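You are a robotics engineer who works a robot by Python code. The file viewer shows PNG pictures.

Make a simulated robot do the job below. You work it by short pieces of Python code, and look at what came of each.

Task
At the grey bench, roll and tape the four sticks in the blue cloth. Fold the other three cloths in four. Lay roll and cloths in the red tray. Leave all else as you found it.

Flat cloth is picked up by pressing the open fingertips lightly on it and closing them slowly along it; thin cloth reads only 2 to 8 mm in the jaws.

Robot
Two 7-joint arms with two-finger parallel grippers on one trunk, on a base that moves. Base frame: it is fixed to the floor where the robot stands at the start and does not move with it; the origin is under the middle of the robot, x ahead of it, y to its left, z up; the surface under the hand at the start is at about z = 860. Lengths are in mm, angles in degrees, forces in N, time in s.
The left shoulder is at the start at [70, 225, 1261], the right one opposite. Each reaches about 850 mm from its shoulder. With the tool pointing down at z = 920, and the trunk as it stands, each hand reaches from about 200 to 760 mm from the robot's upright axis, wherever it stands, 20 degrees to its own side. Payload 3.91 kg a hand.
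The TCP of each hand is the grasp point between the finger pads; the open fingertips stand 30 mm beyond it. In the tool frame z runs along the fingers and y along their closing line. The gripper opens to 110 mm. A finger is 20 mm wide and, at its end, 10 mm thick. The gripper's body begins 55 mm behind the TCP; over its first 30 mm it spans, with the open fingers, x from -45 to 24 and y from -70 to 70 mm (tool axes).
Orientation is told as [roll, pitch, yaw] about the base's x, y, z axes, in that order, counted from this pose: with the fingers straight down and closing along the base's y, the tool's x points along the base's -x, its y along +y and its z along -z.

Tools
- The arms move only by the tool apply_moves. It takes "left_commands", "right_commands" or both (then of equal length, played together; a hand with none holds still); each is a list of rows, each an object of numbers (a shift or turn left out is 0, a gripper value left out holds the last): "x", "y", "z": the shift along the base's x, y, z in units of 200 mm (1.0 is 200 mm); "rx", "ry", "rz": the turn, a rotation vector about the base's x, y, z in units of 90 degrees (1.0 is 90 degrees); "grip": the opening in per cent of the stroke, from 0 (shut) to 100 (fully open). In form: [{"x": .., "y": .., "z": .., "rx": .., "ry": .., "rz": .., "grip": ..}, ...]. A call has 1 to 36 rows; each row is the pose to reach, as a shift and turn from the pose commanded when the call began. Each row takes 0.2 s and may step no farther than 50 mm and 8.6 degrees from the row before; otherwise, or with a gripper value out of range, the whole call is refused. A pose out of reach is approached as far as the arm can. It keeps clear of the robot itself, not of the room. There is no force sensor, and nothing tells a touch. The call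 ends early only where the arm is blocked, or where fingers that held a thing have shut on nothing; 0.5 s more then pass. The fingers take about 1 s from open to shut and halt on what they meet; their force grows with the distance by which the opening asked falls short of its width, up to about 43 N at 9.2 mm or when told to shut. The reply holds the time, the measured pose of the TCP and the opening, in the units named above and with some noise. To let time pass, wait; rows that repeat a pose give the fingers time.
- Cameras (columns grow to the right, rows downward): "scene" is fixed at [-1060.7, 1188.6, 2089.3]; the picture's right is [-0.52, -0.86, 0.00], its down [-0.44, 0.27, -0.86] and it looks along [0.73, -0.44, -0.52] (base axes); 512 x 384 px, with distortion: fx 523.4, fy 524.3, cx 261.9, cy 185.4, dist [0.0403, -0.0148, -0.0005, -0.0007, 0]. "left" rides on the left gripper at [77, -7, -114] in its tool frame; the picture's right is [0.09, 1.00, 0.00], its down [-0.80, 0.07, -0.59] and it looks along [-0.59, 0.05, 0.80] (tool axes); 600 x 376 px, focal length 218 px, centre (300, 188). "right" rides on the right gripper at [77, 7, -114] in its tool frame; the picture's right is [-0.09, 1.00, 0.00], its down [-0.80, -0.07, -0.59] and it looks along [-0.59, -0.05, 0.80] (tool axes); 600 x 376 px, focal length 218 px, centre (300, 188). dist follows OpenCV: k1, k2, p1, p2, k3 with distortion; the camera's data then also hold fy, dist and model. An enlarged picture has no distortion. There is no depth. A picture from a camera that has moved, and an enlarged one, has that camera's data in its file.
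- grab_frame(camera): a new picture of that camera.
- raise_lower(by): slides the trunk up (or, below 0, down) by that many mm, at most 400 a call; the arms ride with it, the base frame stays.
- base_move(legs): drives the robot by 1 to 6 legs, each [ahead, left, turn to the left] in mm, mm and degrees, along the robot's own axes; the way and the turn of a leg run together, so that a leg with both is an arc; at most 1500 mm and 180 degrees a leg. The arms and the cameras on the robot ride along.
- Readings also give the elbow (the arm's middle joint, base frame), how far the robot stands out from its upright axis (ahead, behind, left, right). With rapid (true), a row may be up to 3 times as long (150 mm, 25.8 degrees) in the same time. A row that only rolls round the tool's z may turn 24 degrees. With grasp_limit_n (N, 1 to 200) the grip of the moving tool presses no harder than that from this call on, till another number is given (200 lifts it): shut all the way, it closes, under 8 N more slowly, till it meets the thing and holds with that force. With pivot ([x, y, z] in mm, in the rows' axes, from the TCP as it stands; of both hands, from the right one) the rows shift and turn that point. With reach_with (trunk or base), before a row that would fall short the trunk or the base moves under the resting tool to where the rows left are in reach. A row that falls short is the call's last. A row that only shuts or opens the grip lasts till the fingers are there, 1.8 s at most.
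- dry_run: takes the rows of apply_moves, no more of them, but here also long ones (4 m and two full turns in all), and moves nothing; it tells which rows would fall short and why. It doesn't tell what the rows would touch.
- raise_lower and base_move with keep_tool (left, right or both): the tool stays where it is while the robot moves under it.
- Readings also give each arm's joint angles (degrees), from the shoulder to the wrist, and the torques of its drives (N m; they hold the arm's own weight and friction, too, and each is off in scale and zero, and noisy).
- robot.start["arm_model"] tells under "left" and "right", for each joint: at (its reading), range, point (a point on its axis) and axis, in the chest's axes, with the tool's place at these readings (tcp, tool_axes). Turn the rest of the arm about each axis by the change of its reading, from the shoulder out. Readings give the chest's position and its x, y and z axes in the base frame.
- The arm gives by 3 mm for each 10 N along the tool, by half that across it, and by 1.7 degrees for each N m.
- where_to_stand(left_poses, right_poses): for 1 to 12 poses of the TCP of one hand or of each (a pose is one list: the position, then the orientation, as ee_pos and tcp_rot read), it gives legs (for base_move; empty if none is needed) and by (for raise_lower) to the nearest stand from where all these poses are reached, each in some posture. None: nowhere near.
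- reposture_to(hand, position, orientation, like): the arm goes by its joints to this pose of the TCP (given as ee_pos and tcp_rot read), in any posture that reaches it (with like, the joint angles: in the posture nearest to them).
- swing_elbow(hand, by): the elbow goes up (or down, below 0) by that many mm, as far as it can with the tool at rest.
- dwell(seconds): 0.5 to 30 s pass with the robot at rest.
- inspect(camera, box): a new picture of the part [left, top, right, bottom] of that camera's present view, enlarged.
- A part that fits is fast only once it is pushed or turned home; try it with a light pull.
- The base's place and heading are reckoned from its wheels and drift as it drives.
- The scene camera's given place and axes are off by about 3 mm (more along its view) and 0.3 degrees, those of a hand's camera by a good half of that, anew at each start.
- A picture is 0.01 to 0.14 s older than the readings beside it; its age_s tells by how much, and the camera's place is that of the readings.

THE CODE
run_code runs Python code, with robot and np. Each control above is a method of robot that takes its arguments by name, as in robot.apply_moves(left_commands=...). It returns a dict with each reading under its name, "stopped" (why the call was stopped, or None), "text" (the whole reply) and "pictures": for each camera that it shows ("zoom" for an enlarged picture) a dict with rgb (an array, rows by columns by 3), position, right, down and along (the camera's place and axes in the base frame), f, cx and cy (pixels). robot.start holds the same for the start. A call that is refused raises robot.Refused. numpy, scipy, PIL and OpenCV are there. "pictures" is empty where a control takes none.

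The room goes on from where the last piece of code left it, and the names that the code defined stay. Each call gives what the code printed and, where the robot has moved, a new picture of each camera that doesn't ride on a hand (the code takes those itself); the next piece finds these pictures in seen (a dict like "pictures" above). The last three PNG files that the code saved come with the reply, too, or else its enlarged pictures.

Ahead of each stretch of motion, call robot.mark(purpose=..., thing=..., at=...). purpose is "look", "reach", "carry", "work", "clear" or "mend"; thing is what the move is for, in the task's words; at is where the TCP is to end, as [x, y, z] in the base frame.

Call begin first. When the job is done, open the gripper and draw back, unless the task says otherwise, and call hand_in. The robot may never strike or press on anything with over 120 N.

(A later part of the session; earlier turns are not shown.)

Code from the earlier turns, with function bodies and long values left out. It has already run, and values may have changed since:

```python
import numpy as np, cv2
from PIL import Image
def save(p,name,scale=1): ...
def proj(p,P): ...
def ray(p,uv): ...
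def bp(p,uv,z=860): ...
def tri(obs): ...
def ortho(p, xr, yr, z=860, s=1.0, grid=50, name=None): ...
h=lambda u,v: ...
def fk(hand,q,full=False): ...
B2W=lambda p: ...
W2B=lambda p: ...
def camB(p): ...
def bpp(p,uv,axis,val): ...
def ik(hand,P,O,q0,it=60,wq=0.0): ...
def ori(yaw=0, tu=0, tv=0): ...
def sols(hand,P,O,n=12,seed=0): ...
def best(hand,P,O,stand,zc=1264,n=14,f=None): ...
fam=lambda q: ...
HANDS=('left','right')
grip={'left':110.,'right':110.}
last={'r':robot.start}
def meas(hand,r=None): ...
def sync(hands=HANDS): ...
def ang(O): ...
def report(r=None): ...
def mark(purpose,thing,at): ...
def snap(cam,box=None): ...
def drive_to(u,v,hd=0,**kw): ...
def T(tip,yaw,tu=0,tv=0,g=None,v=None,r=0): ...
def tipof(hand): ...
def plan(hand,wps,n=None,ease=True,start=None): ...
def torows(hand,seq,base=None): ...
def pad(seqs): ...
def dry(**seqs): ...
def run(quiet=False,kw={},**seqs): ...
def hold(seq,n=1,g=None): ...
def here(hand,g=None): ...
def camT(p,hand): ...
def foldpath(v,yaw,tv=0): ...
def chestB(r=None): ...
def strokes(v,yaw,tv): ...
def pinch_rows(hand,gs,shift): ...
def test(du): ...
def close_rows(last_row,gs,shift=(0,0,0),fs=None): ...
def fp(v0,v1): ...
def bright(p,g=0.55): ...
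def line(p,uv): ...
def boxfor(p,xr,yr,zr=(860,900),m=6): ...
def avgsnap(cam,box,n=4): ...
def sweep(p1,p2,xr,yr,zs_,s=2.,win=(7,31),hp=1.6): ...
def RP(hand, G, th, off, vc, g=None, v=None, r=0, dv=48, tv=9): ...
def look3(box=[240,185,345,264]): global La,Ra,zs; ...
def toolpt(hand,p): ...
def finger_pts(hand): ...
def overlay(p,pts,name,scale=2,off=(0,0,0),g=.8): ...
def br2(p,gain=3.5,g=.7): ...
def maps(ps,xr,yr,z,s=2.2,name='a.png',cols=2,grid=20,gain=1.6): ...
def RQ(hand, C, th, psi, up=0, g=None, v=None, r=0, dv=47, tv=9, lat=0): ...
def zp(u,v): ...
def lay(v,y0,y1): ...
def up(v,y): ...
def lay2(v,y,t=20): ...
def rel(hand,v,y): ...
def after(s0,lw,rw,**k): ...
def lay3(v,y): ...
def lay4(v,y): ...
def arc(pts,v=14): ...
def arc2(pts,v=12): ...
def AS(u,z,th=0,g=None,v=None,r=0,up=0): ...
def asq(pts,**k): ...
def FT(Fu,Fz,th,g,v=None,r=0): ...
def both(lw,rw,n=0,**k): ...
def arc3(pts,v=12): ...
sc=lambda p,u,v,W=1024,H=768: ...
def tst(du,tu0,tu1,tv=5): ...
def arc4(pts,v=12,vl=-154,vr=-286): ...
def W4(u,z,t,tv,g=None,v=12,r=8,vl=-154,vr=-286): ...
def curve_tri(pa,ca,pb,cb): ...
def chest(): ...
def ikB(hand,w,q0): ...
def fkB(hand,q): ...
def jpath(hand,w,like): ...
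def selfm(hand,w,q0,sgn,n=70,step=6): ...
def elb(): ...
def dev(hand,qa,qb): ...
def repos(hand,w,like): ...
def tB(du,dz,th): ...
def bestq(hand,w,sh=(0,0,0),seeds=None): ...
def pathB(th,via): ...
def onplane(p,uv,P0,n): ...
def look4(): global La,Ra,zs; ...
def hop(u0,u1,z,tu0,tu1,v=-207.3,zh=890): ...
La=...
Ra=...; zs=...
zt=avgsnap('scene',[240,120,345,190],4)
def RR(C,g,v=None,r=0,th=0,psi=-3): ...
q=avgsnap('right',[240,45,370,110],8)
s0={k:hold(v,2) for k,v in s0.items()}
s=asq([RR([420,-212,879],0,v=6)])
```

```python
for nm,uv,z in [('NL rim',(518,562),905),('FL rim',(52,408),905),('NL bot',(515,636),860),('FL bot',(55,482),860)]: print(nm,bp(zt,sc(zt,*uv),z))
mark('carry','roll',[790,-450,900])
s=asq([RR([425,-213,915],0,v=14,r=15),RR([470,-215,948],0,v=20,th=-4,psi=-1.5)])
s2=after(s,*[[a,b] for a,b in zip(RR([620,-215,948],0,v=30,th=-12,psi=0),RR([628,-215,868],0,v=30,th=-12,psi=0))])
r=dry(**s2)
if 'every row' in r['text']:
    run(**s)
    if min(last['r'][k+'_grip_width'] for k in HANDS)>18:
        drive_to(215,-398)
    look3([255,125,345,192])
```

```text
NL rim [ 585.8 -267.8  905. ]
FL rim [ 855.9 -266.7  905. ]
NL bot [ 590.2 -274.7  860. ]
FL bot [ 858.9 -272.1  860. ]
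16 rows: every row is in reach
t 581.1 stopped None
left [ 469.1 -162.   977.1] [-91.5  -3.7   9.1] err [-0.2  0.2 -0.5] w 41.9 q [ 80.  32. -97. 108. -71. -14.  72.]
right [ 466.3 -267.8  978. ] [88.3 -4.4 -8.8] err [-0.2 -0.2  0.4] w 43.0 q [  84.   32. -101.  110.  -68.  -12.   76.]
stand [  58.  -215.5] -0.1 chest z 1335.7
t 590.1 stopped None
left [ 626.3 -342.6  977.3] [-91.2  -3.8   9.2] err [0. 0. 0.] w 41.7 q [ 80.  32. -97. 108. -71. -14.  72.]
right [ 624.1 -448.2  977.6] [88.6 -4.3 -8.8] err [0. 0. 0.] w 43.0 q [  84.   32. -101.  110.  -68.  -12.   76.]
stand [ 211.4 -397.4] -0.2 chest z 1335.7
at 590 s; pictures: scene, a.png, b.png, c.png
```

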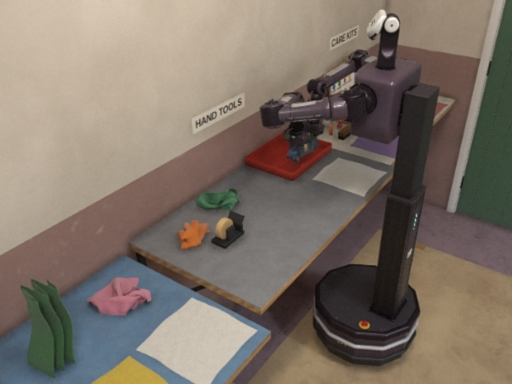

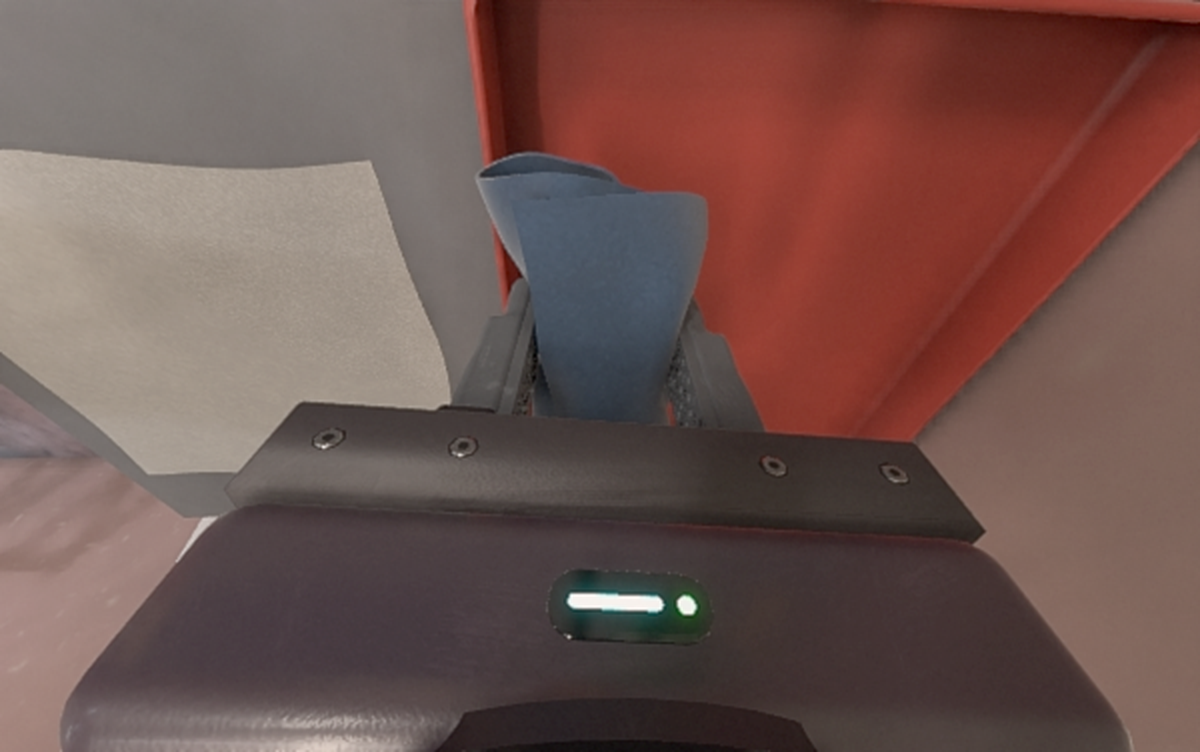

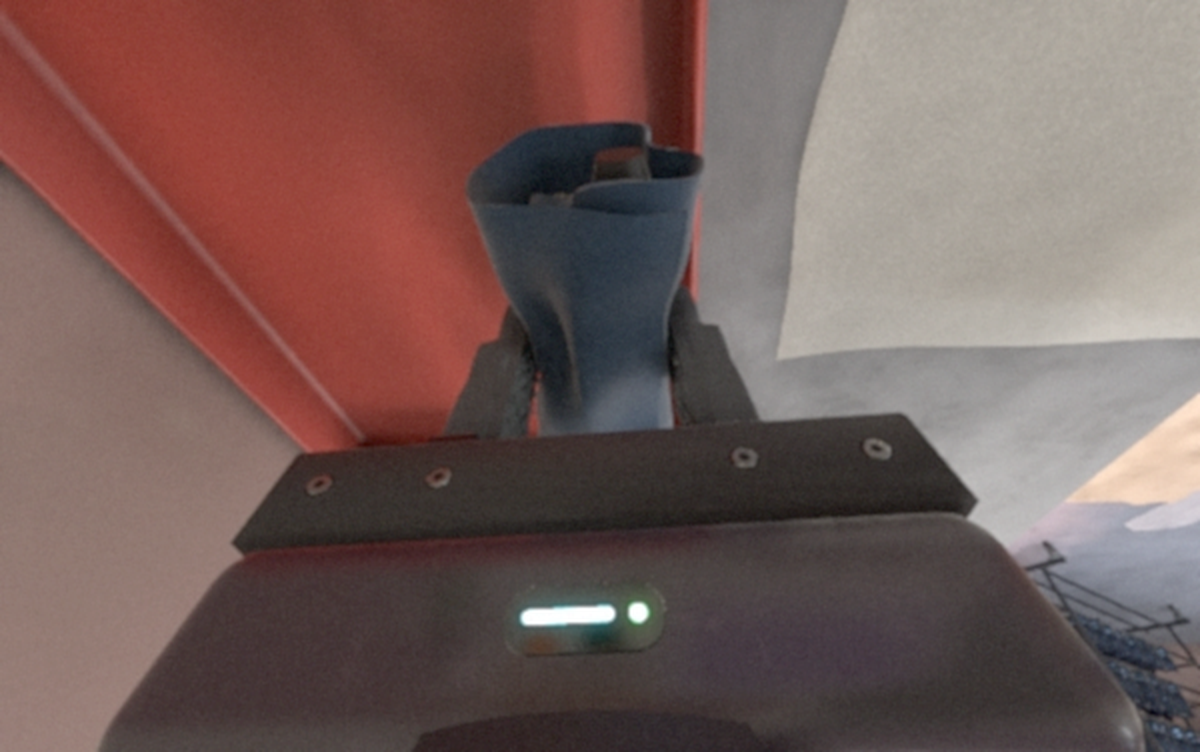

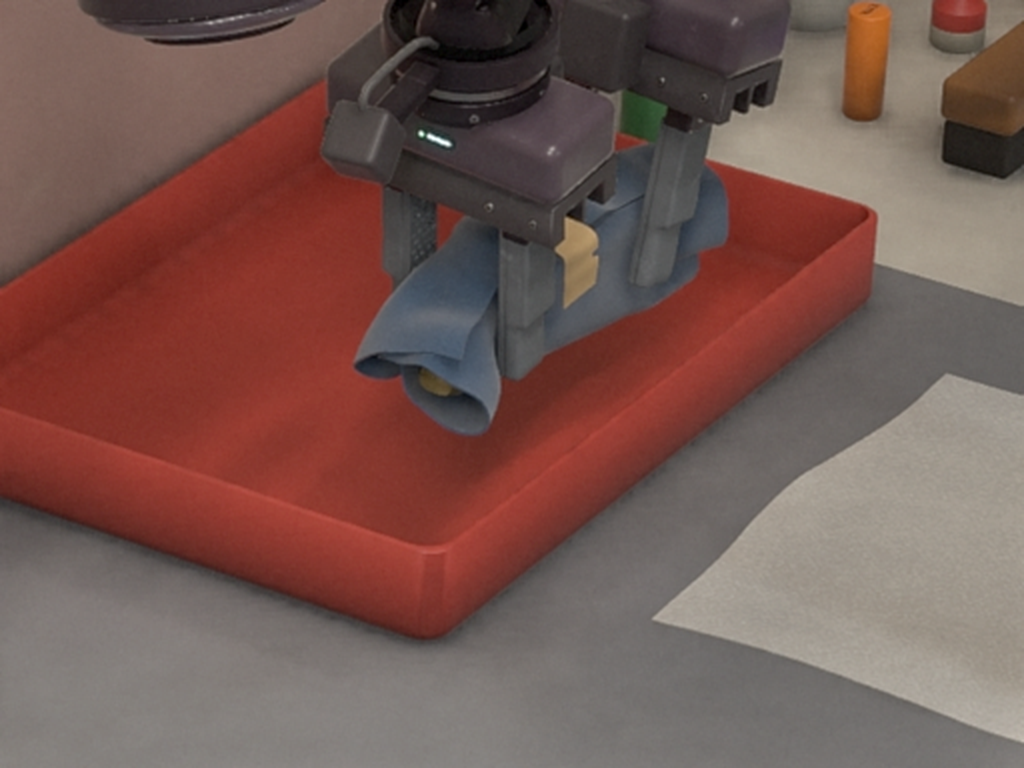

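```python
print('white corner',bp(La,h(371,161),861),bp(Ra,h(778,359),861),tri([(La,h(371,161)),(Ra,h(778,359))])[0],bp(zs,sc(zs,654,620),861))
print('NL rim',tri([(La,h(470,3)),(zs,sc(zs,430,548))]))
print('NR',bp(zs,sc(zs,872,209),905),bp(zs,sc(zs,870,297),860))
for nm,p,uvs in [('L far floor edge',La,[(1140,62),(1000,245),(870,420)]),('R far floor edge',Ra,[(20,45),(200,260),(355,435)]),('L far rim',La,[(1195,145),(920,440)]),('R far rim',Ra,[(5,163),(300,448)])]:
    print(nm,[bp(p,h(*uv),864 if 'floor' in nm else 905).round(1) for uv in uvs],[bp(p,h(*uv),869 if 'floor' in nm else 910).round(1) for uv in uvs[:1]])
maps([La,Ra],[500,880],[-660,-240],z=905,s=1.6,name='a.png',cols=2,grid=40,gain=1.7)
```

```text
white corner [ 525.  -329.6  861. ] [ 524.6 -332.3  861. ] [ 524.  -330.4  859. ] [ 522.2 -337.9  861. ]
NL rim (array([ 586.2, -265.7,  907.8]), [array([ 0.4, -0.3]), array([0.2, 0.1])])
NR [ 589.  -641.5  905. ] [ 588.1 -644.5  860. ]
L far floor edge [array([ 859.4, -272.6,  864. ]), array([ 861.3, -358.4,  864. ]), array([ 868.4, -517.6,  864. ])] [array([ 853.6, -272. ,  869. ])]
R far floor edge [array([ 865.8, -536. ,  864. ]), array([ 867.6, -434.5,  864. ]), array([ 862.9, -264.8,  864. ])] [array([ 859.7, -536.1,  869. ])]
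L far rim [array([ 862.6, -292.2,  905. ]), array([ 870.2, -489.1,  905. ])] [array([ 855.4, -291. ,  910. ])]
R far rim [array([ 866. , -503.2,  905. ]), array([ 864.8, -304. ,  905. ])] [array([ 858.5, -504.3,  910. ])]
at 590 s; pictures: a.png
```

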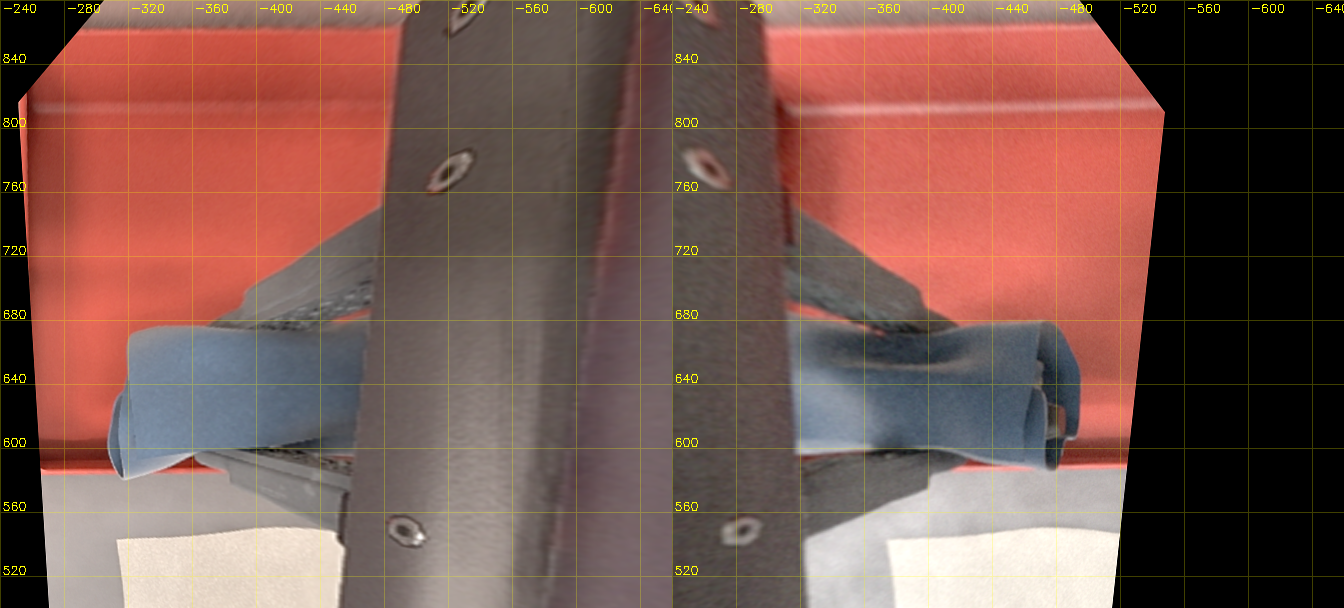

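```python
mark('carry','roll',[790,-445,903])
s=asq([RR([770,-393,945],0,v=30,r=25,th=-8,psi=0),RR([793,-393,905],0,v=16,r=10,th=-8,psi=0),RR([793,-393,874],0,v=8,th=-8,psi=0)])
r=dry(**s)
if 'every row' in r['text']:
    run(**s); look3([243,120,323,180])
```

```text
13 rows: every row is in reach
t 593.2 stopped None
left [ 788.9 -340.6  903.7] [-90.2  -8.1   8.9] err [ 0.  -0.3  0.4] w 41.7 q [  76.   17. -101.   65.  -58.   -6.   46.]
right [ 788.8 -446.5  903.9] [90.  -8.1 -8.9] err [-0.1 -0.8  0.6] w 43.0 q [  78.   16. -106.   65.  -56.   -3.   49.]
stand [ 211.3 -397.3] -0.2 chest z 1335.1
at 593 s; pictures: scene, a.png, b.png, c.png
```

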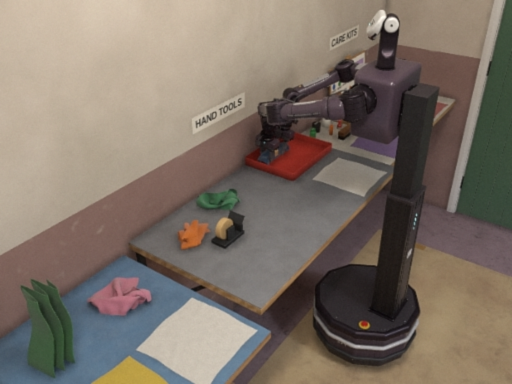

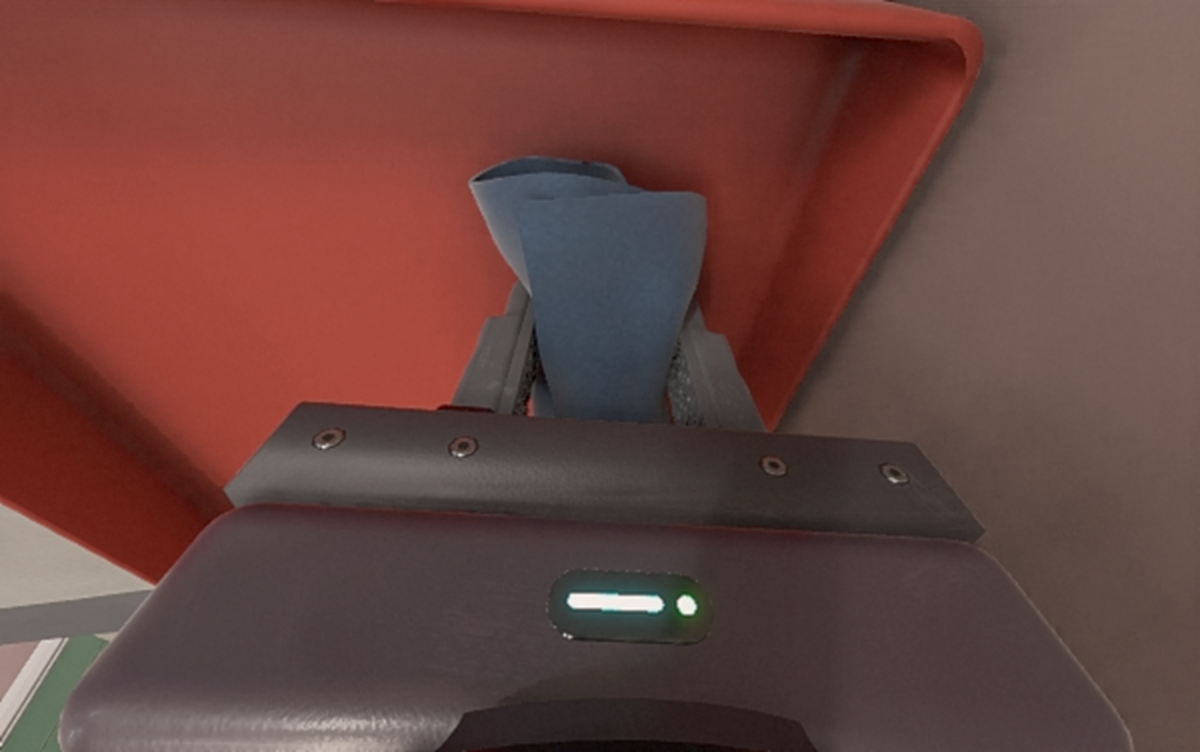

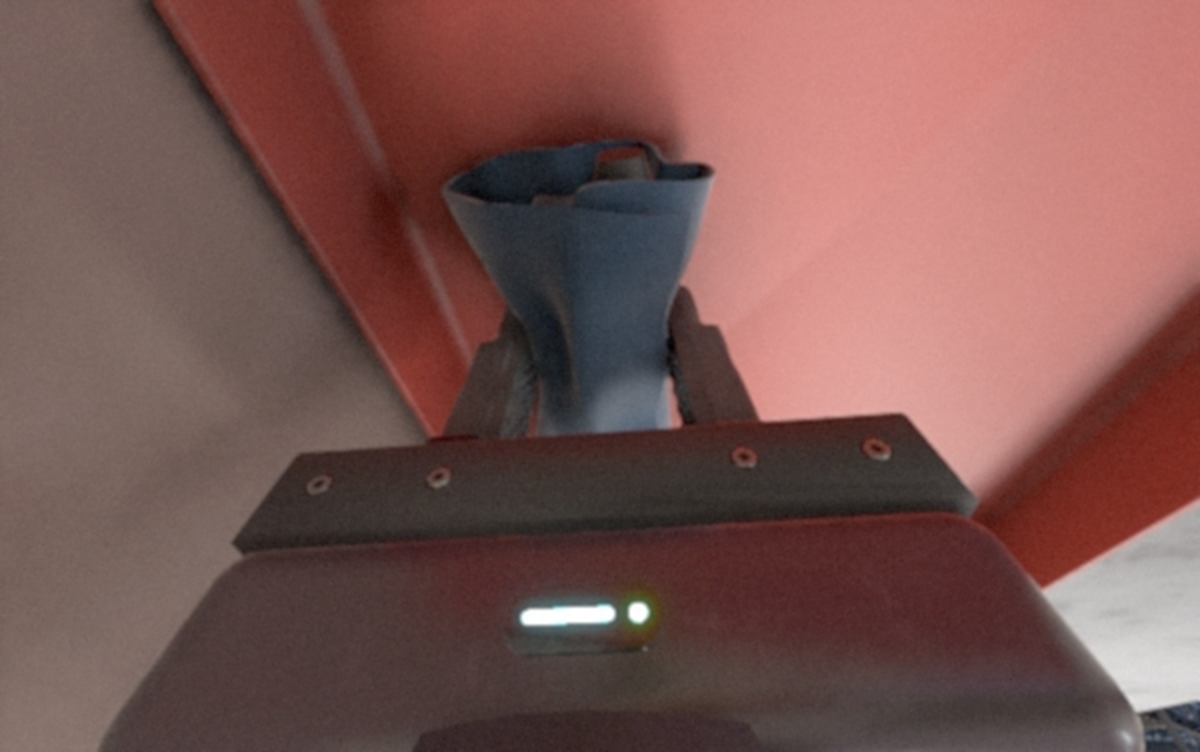

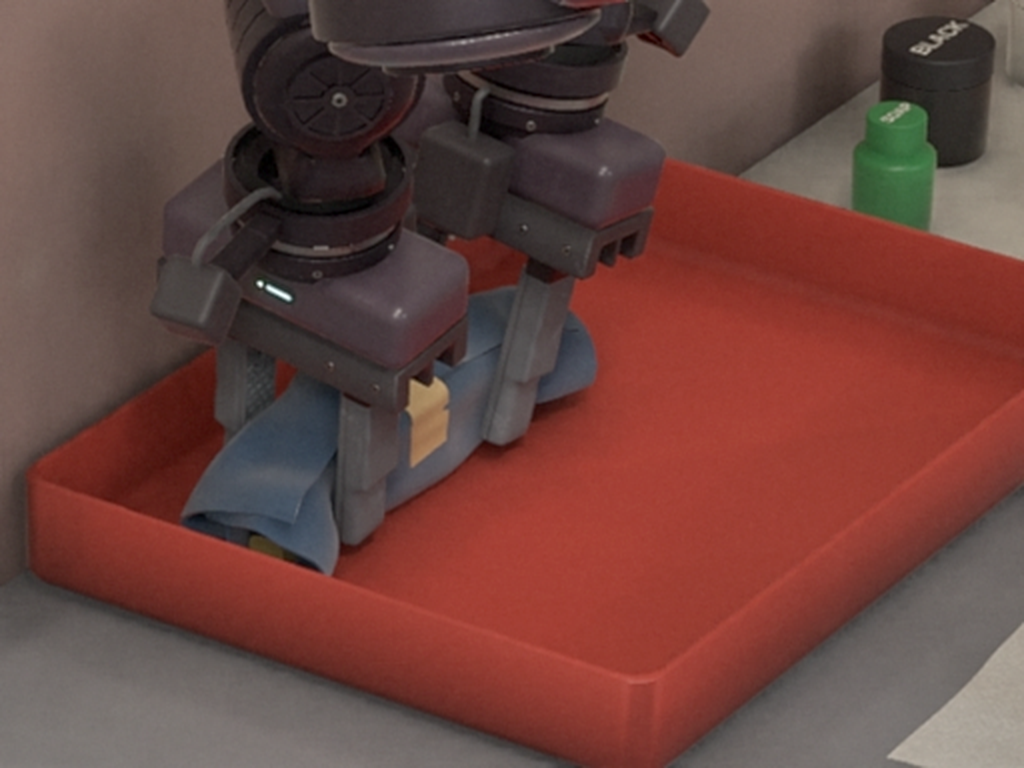

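```python
report()
look3([243,120,323,180])
```

```text
t 593.2 stopped None
left [ 788.9 -340.6  903.7] [-90.2  -8.1   8.9] err [ 0.  -0.3  0.4] w 41.7 q [  76.   17. -101.   65.  -58.   -6.   46.]
right [ 788.8 -446.5  903.9] [90.  -8.1 -8.9] err [-0.1 -0.8  0.6] w 43.0 q [  78.   16. -106.   65.  -56.   -3.   49.]
stand [ 211.3 -397.3] -0.2 chest z 1335.1
at 593 s; pictures: a.png, b.png, c.png
```

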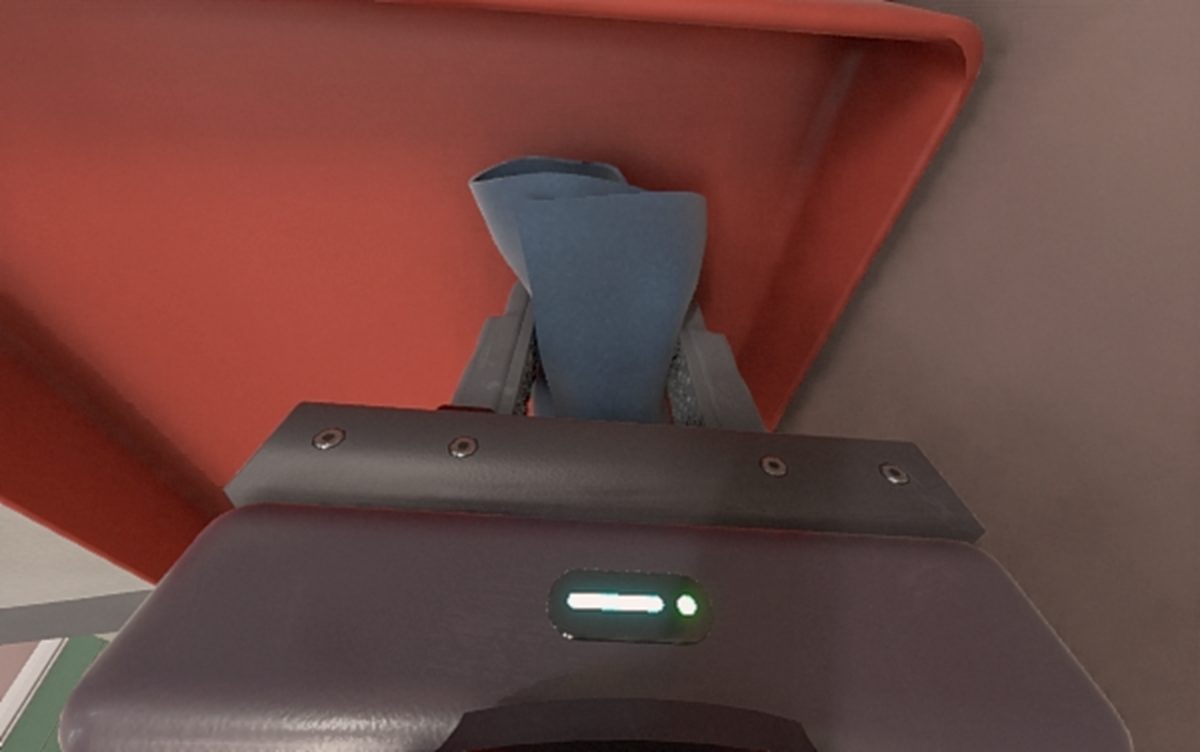

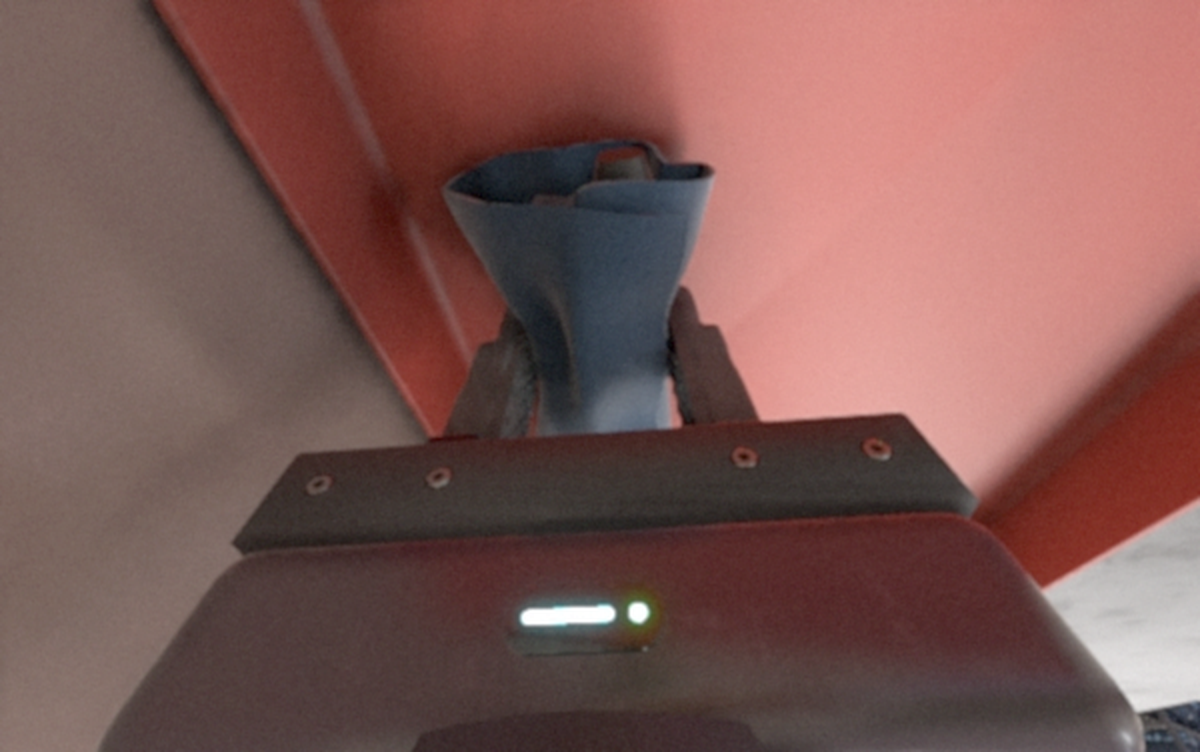

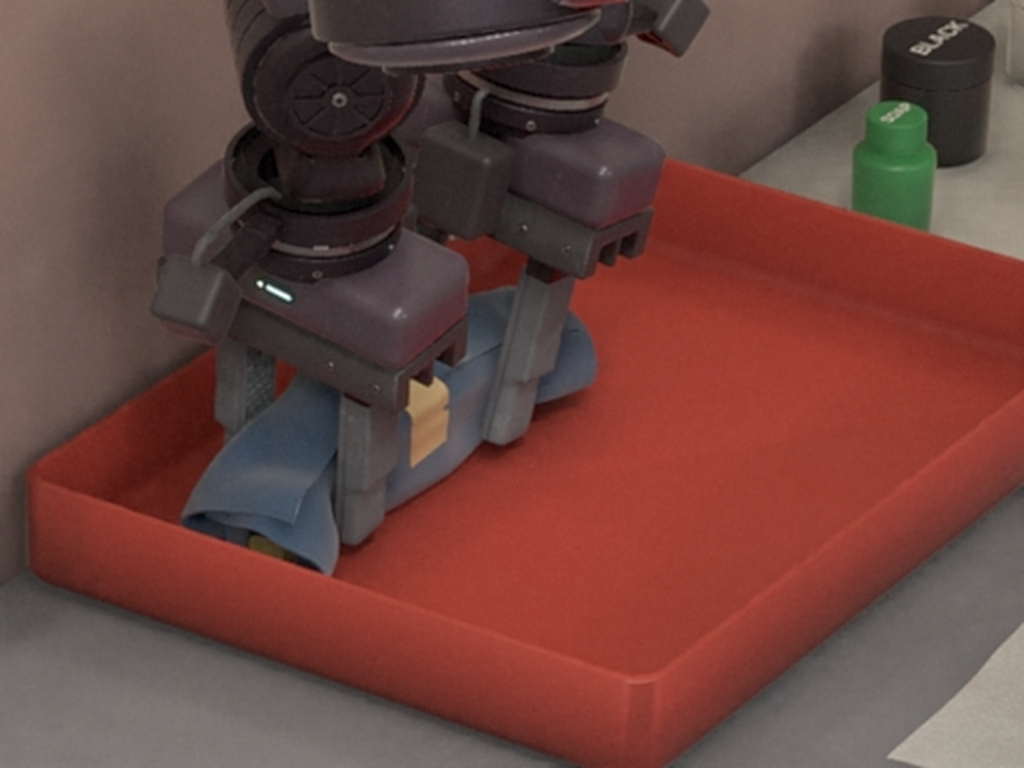

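```python
mark('clear','roll',[793,-393,906])
s=asq([RR([793,-393,873],50,th=-8,psi=0),RR([792,-393,875],78,th=-8,psi=0)])
s={k:hold(v,2) if False else v for k,v in s.items()}
print(len(s['left']),[round(x[2]) for x in s['left']])
# start the ramp from the real width
for k in HANDS: grip[k]=42.
s=asq([RR([793,-393,873],54,th=-8,psi=0),RR([792,-393,875],78,th=-8,psi=0)],n=4)
print(len(s['left']),[round(x[2]) for x in s['left']])
try: run(**s,kw=dict(grasp_limit_n=15))
except RuntimeError as e: print(e)
look3([243,120,323,180])
```

```text
5 [11, 30, 49, 68, 78]
4 [49, 61, 72, 78]
t 594.7 stopped None
left [ 788.3 -340.3  904.4] [-90.3  -7.9   9. ] err [ 0.5 -0.   0.1] w 78.0 q [  76.   17. -101.   65.  -58.   -5.   46.]
right [ 787.6 -445.5  904.1] [89.9 -7.9 -8.9] err [-0.2  0.2 -0.2] w 78.3 q [  78.   16. -106.   66.  -56.   -3.   49.]
stand [ 211.3 -397.3] -0.2 chest z 1335.1
at 595 s; pictures: scene, a.png, b.png, c.png
```

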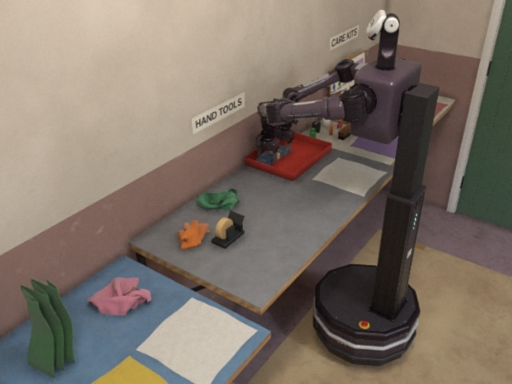

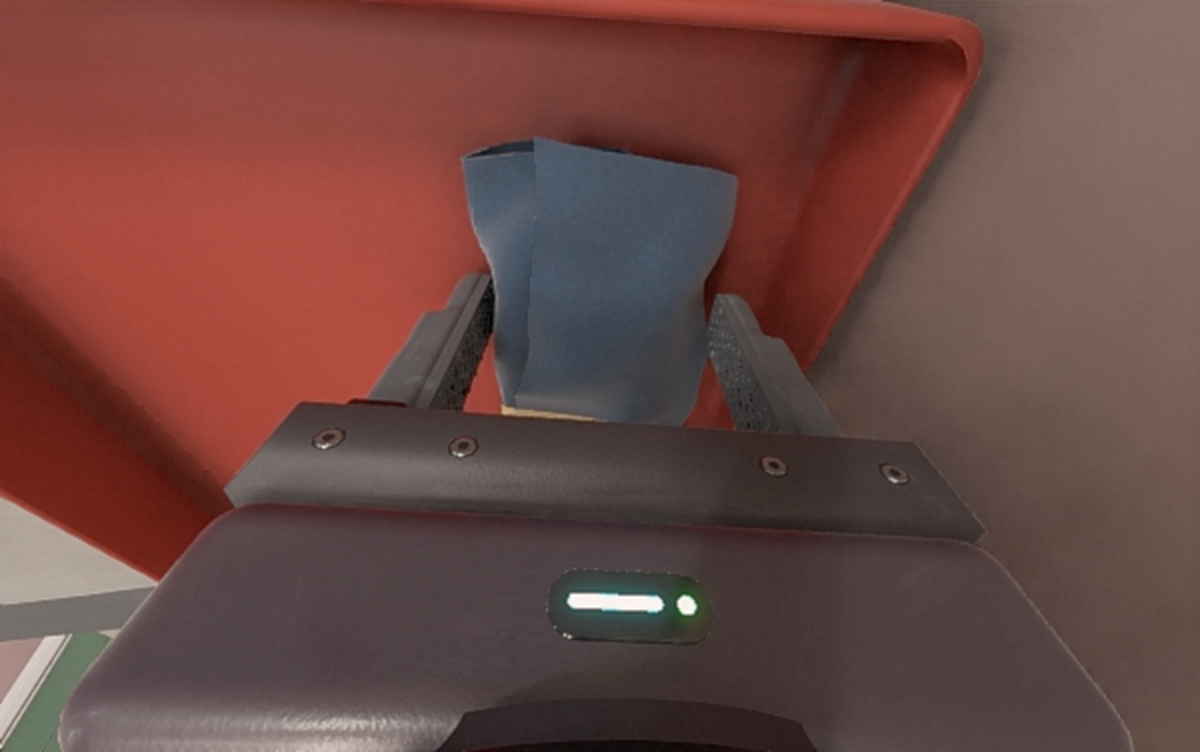

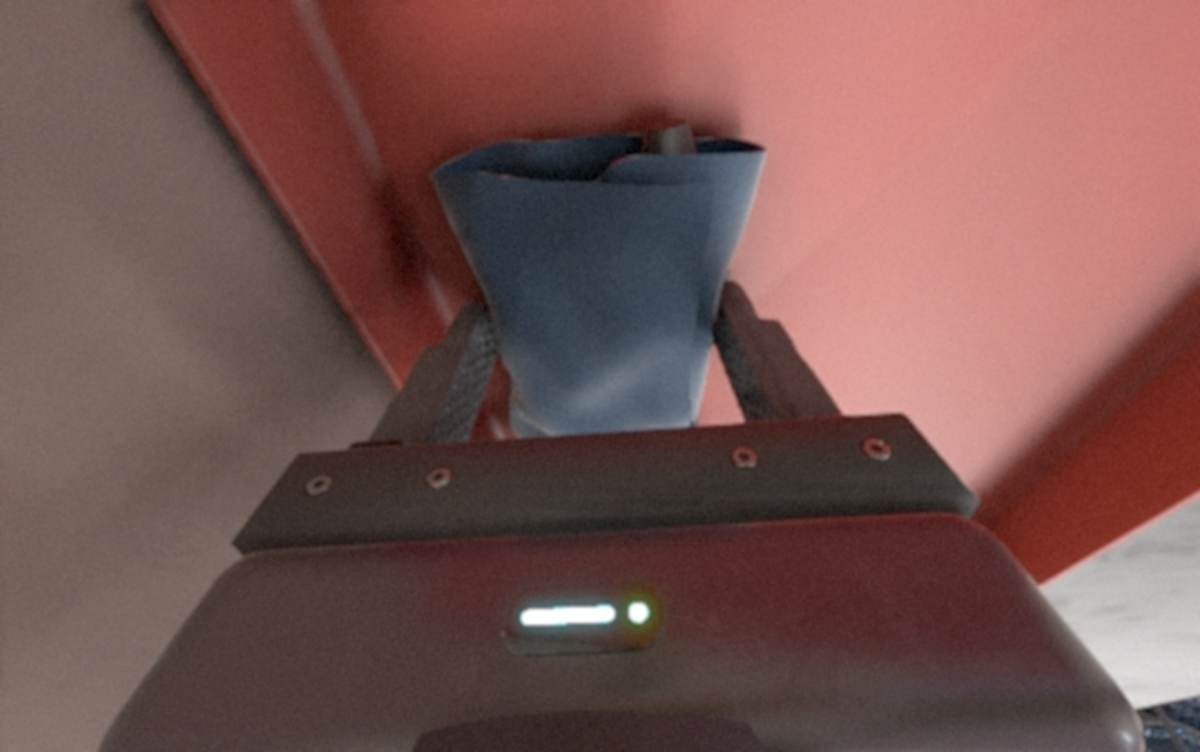

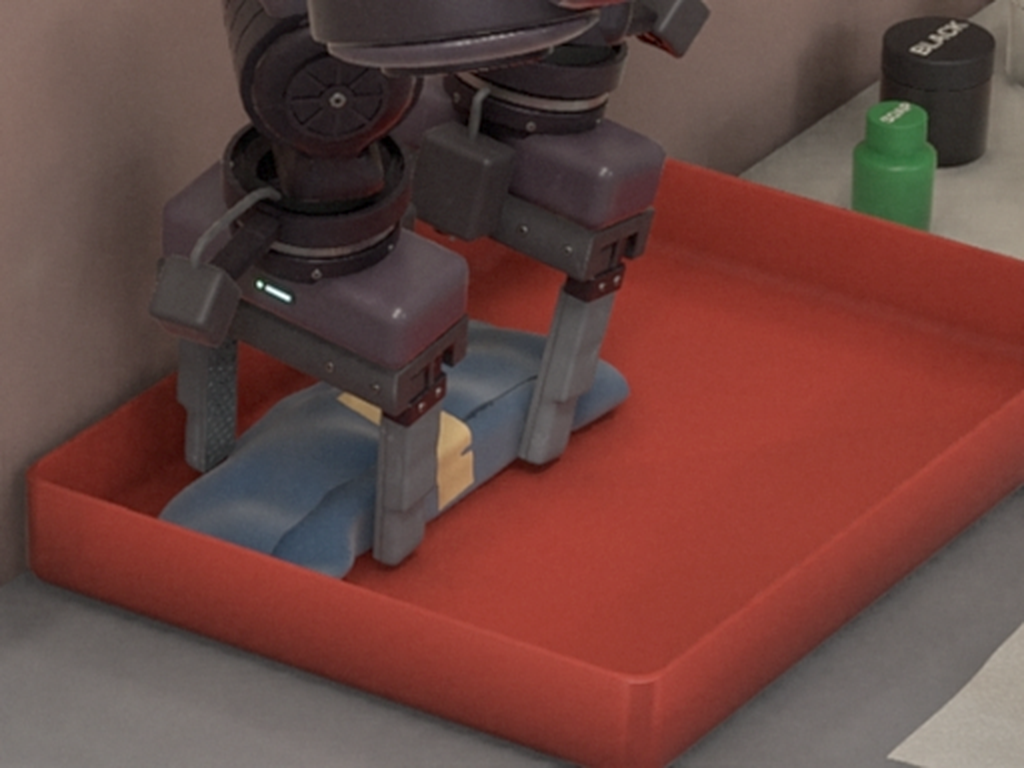

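```python
mark('clear','roll',[780,-393,975])
s=asq([RR([787,-393,912],80,th=-8,psi=0,v=22),RR([778,-393,950],80,th=-8,psi=0)])
r=dry(**s); print('every row' in r['text'])
run(**s)
prevR=Ra
look3([243,120,323,180])
```

```text
4 rows: every row is in reach
True
t 596.0 stopped None
left [ 774.2 -340.3  979.4] [-90.2  -7.9   9. ] err [0.4 0.  0.1] w 78.0 q [ 82.  22. -96.  77. -67.  -6.  52.]
right [ 773.5 -446.2  979.3] [89.8 -7.9 -8.9] err [-0.4 -0.5 -0. ] w 78.3 q [  86.   21. -102.   78.  -64.   -3.   56.]
stand [ 211.3 -397.3] -0.2 chest z 1337.1
at 596 s; pictures: scene, a.png, b.png, c.png
```

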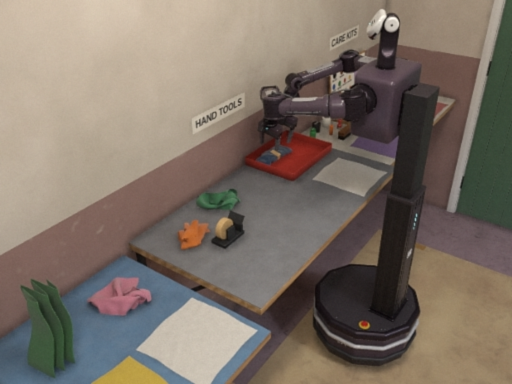

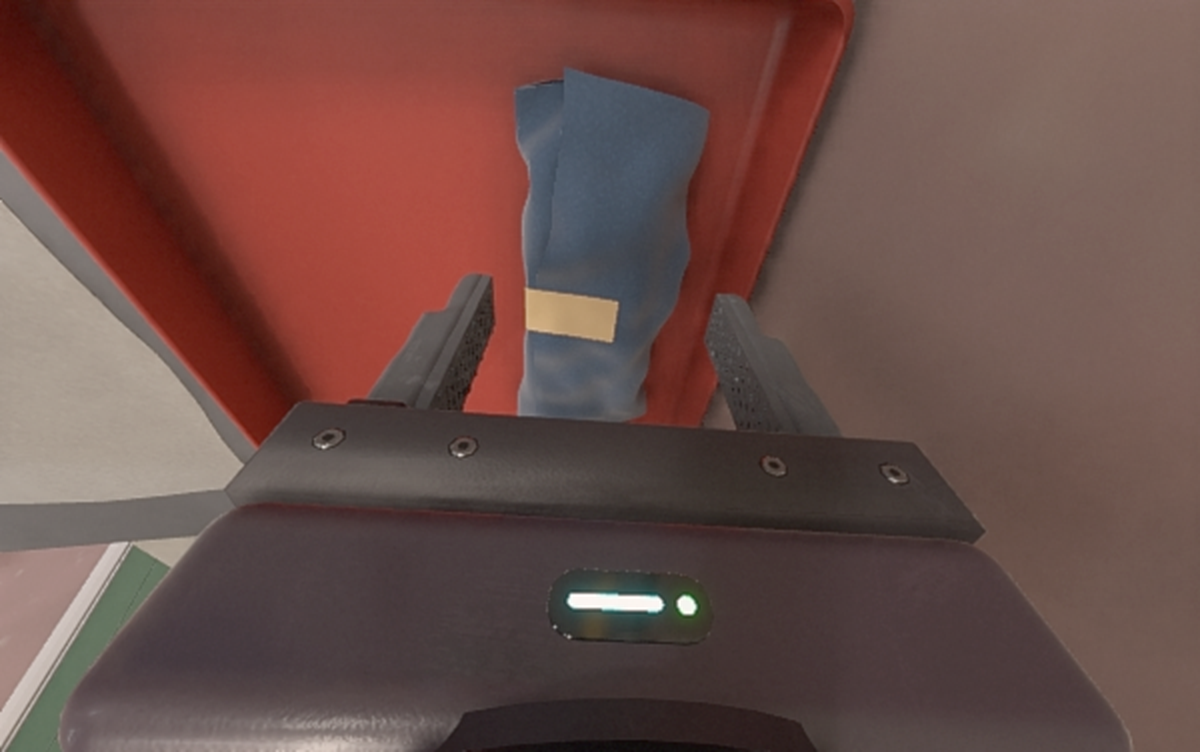

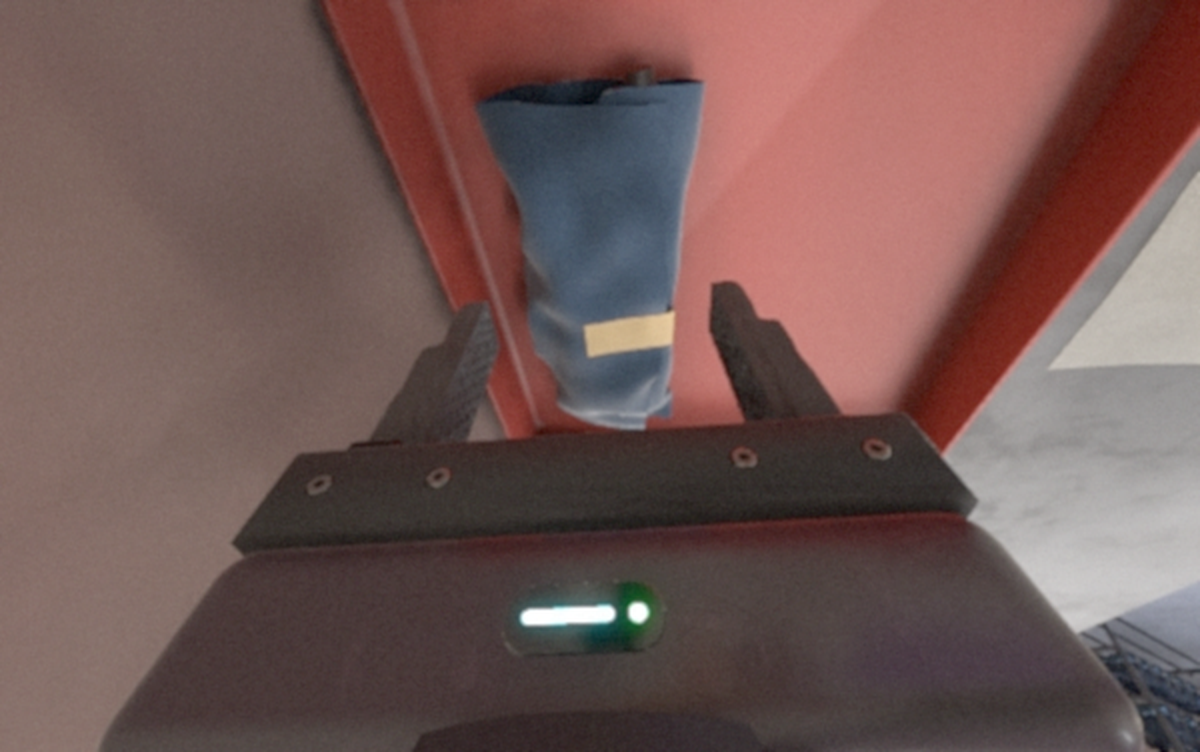

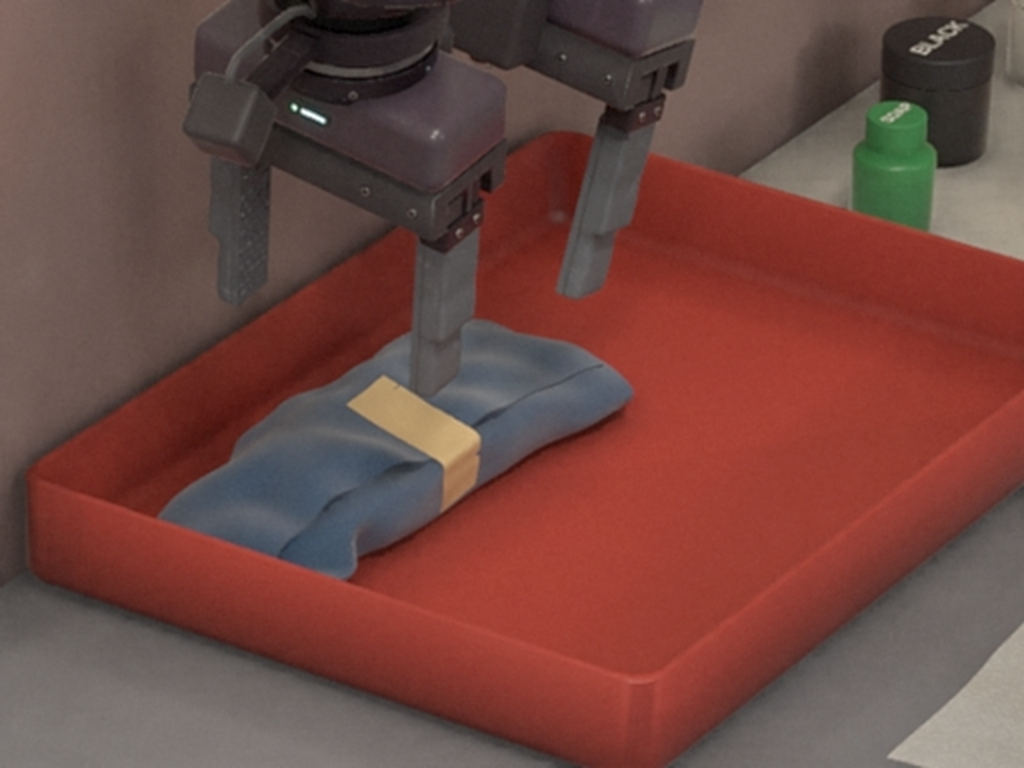

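```python
z=avgsnap('right',[290,20,370,70],6)
from PIL import Image
im=Image.fromarray(np.clip(z['rgb'].astype(float)*1.5,0,255).astype(np.uint8)); print(im.size); im.save('a.png')
print(tri([(prevR,h(668,126)),(Ra,h(641,68))]))
for nm,(a,b) in dict(cornerN=((765,148),(702,81)),cornerF=((432,176),(476,103))).items(): print(nm,tri([(prevR,h(*a)),(Ra,h(*b))]))
for zz in (868,872,876,880): print(zz,bp(Ra,h(641,68),zz),bp(Ra,h(641,79),zz))
print(bp(La,h(566,67),888),bp(La,h(710,110),880),bp(La,h(516,90),878))
```

```text
(600, 376)
(array([ 766.8, -499.1,  862.8]), [array([ 1.8, -1.2]), array([-1.2,  0.9])])
cornerN (array([ 741.9, -495.8,  874.8]), [array([ 0.7, -0.8]), array([-0.4,  0.6])])
cornerF (array([ 827.6, -498.4,  892.9]), [array([0.5, 0.4]), array([-0.3, -0.3])])
868 [ 765.4 -500.6  868. ] [ 765.5 -496.9  868. ]
872 [ 765.2 -501.4  872. ] [ 765.3 -497.7  872. ]
876 [ 764.9 -502.1  876. ] [ 765.  -498.5  876. ]
880 [ 764.7 -502.8  880. ] [ 764.8 -499.3  880. ]
[ 767.4 -281.7  888. ] [ 828.2 -294.3  880. ] [ 748.8 -292.1  878. ]
at 596 s; pictures: a.png
```

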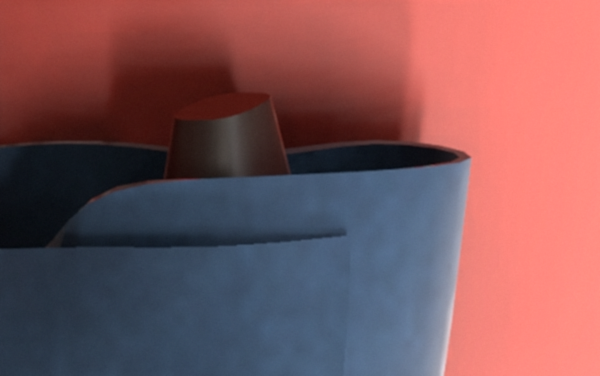

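```python
mark('reach','black stick',[765,-520,897])
s=plan('right',[T([766,-522,925],90,-3,-3,g=10,r=35),T([765,-521,890],90,0,0,g=0,r=8),T([765,-520,867.5],90,0,0,g=0,v=14)])
r=dry(right=s); 
if 'every row' in r['text']: run(right=s)
look3([243,120,323,180])
```

```text
7 rows: every row is in reach
t 597.8 stopped None
left [ 774.4 -340.2  979.2] [-90.2  -7.9   9. ] err [ 0.5  0.1 -0.1] w 78.0 q [ 82.  22. -96.  77. -67.  -6.  52.]
right [ 765.2 -520.1  897.4] [90.1  0.1  0.1] err [ 0.2 -0.1 -0.1] w 54.4 q [  80.   19. -108.   64.  -66.    0.   47.]
stand [ 211.3 -397.3] -0.2 chest z 1337.2
at 600 s; pictures: scene, a.png, b.png, c.png
```

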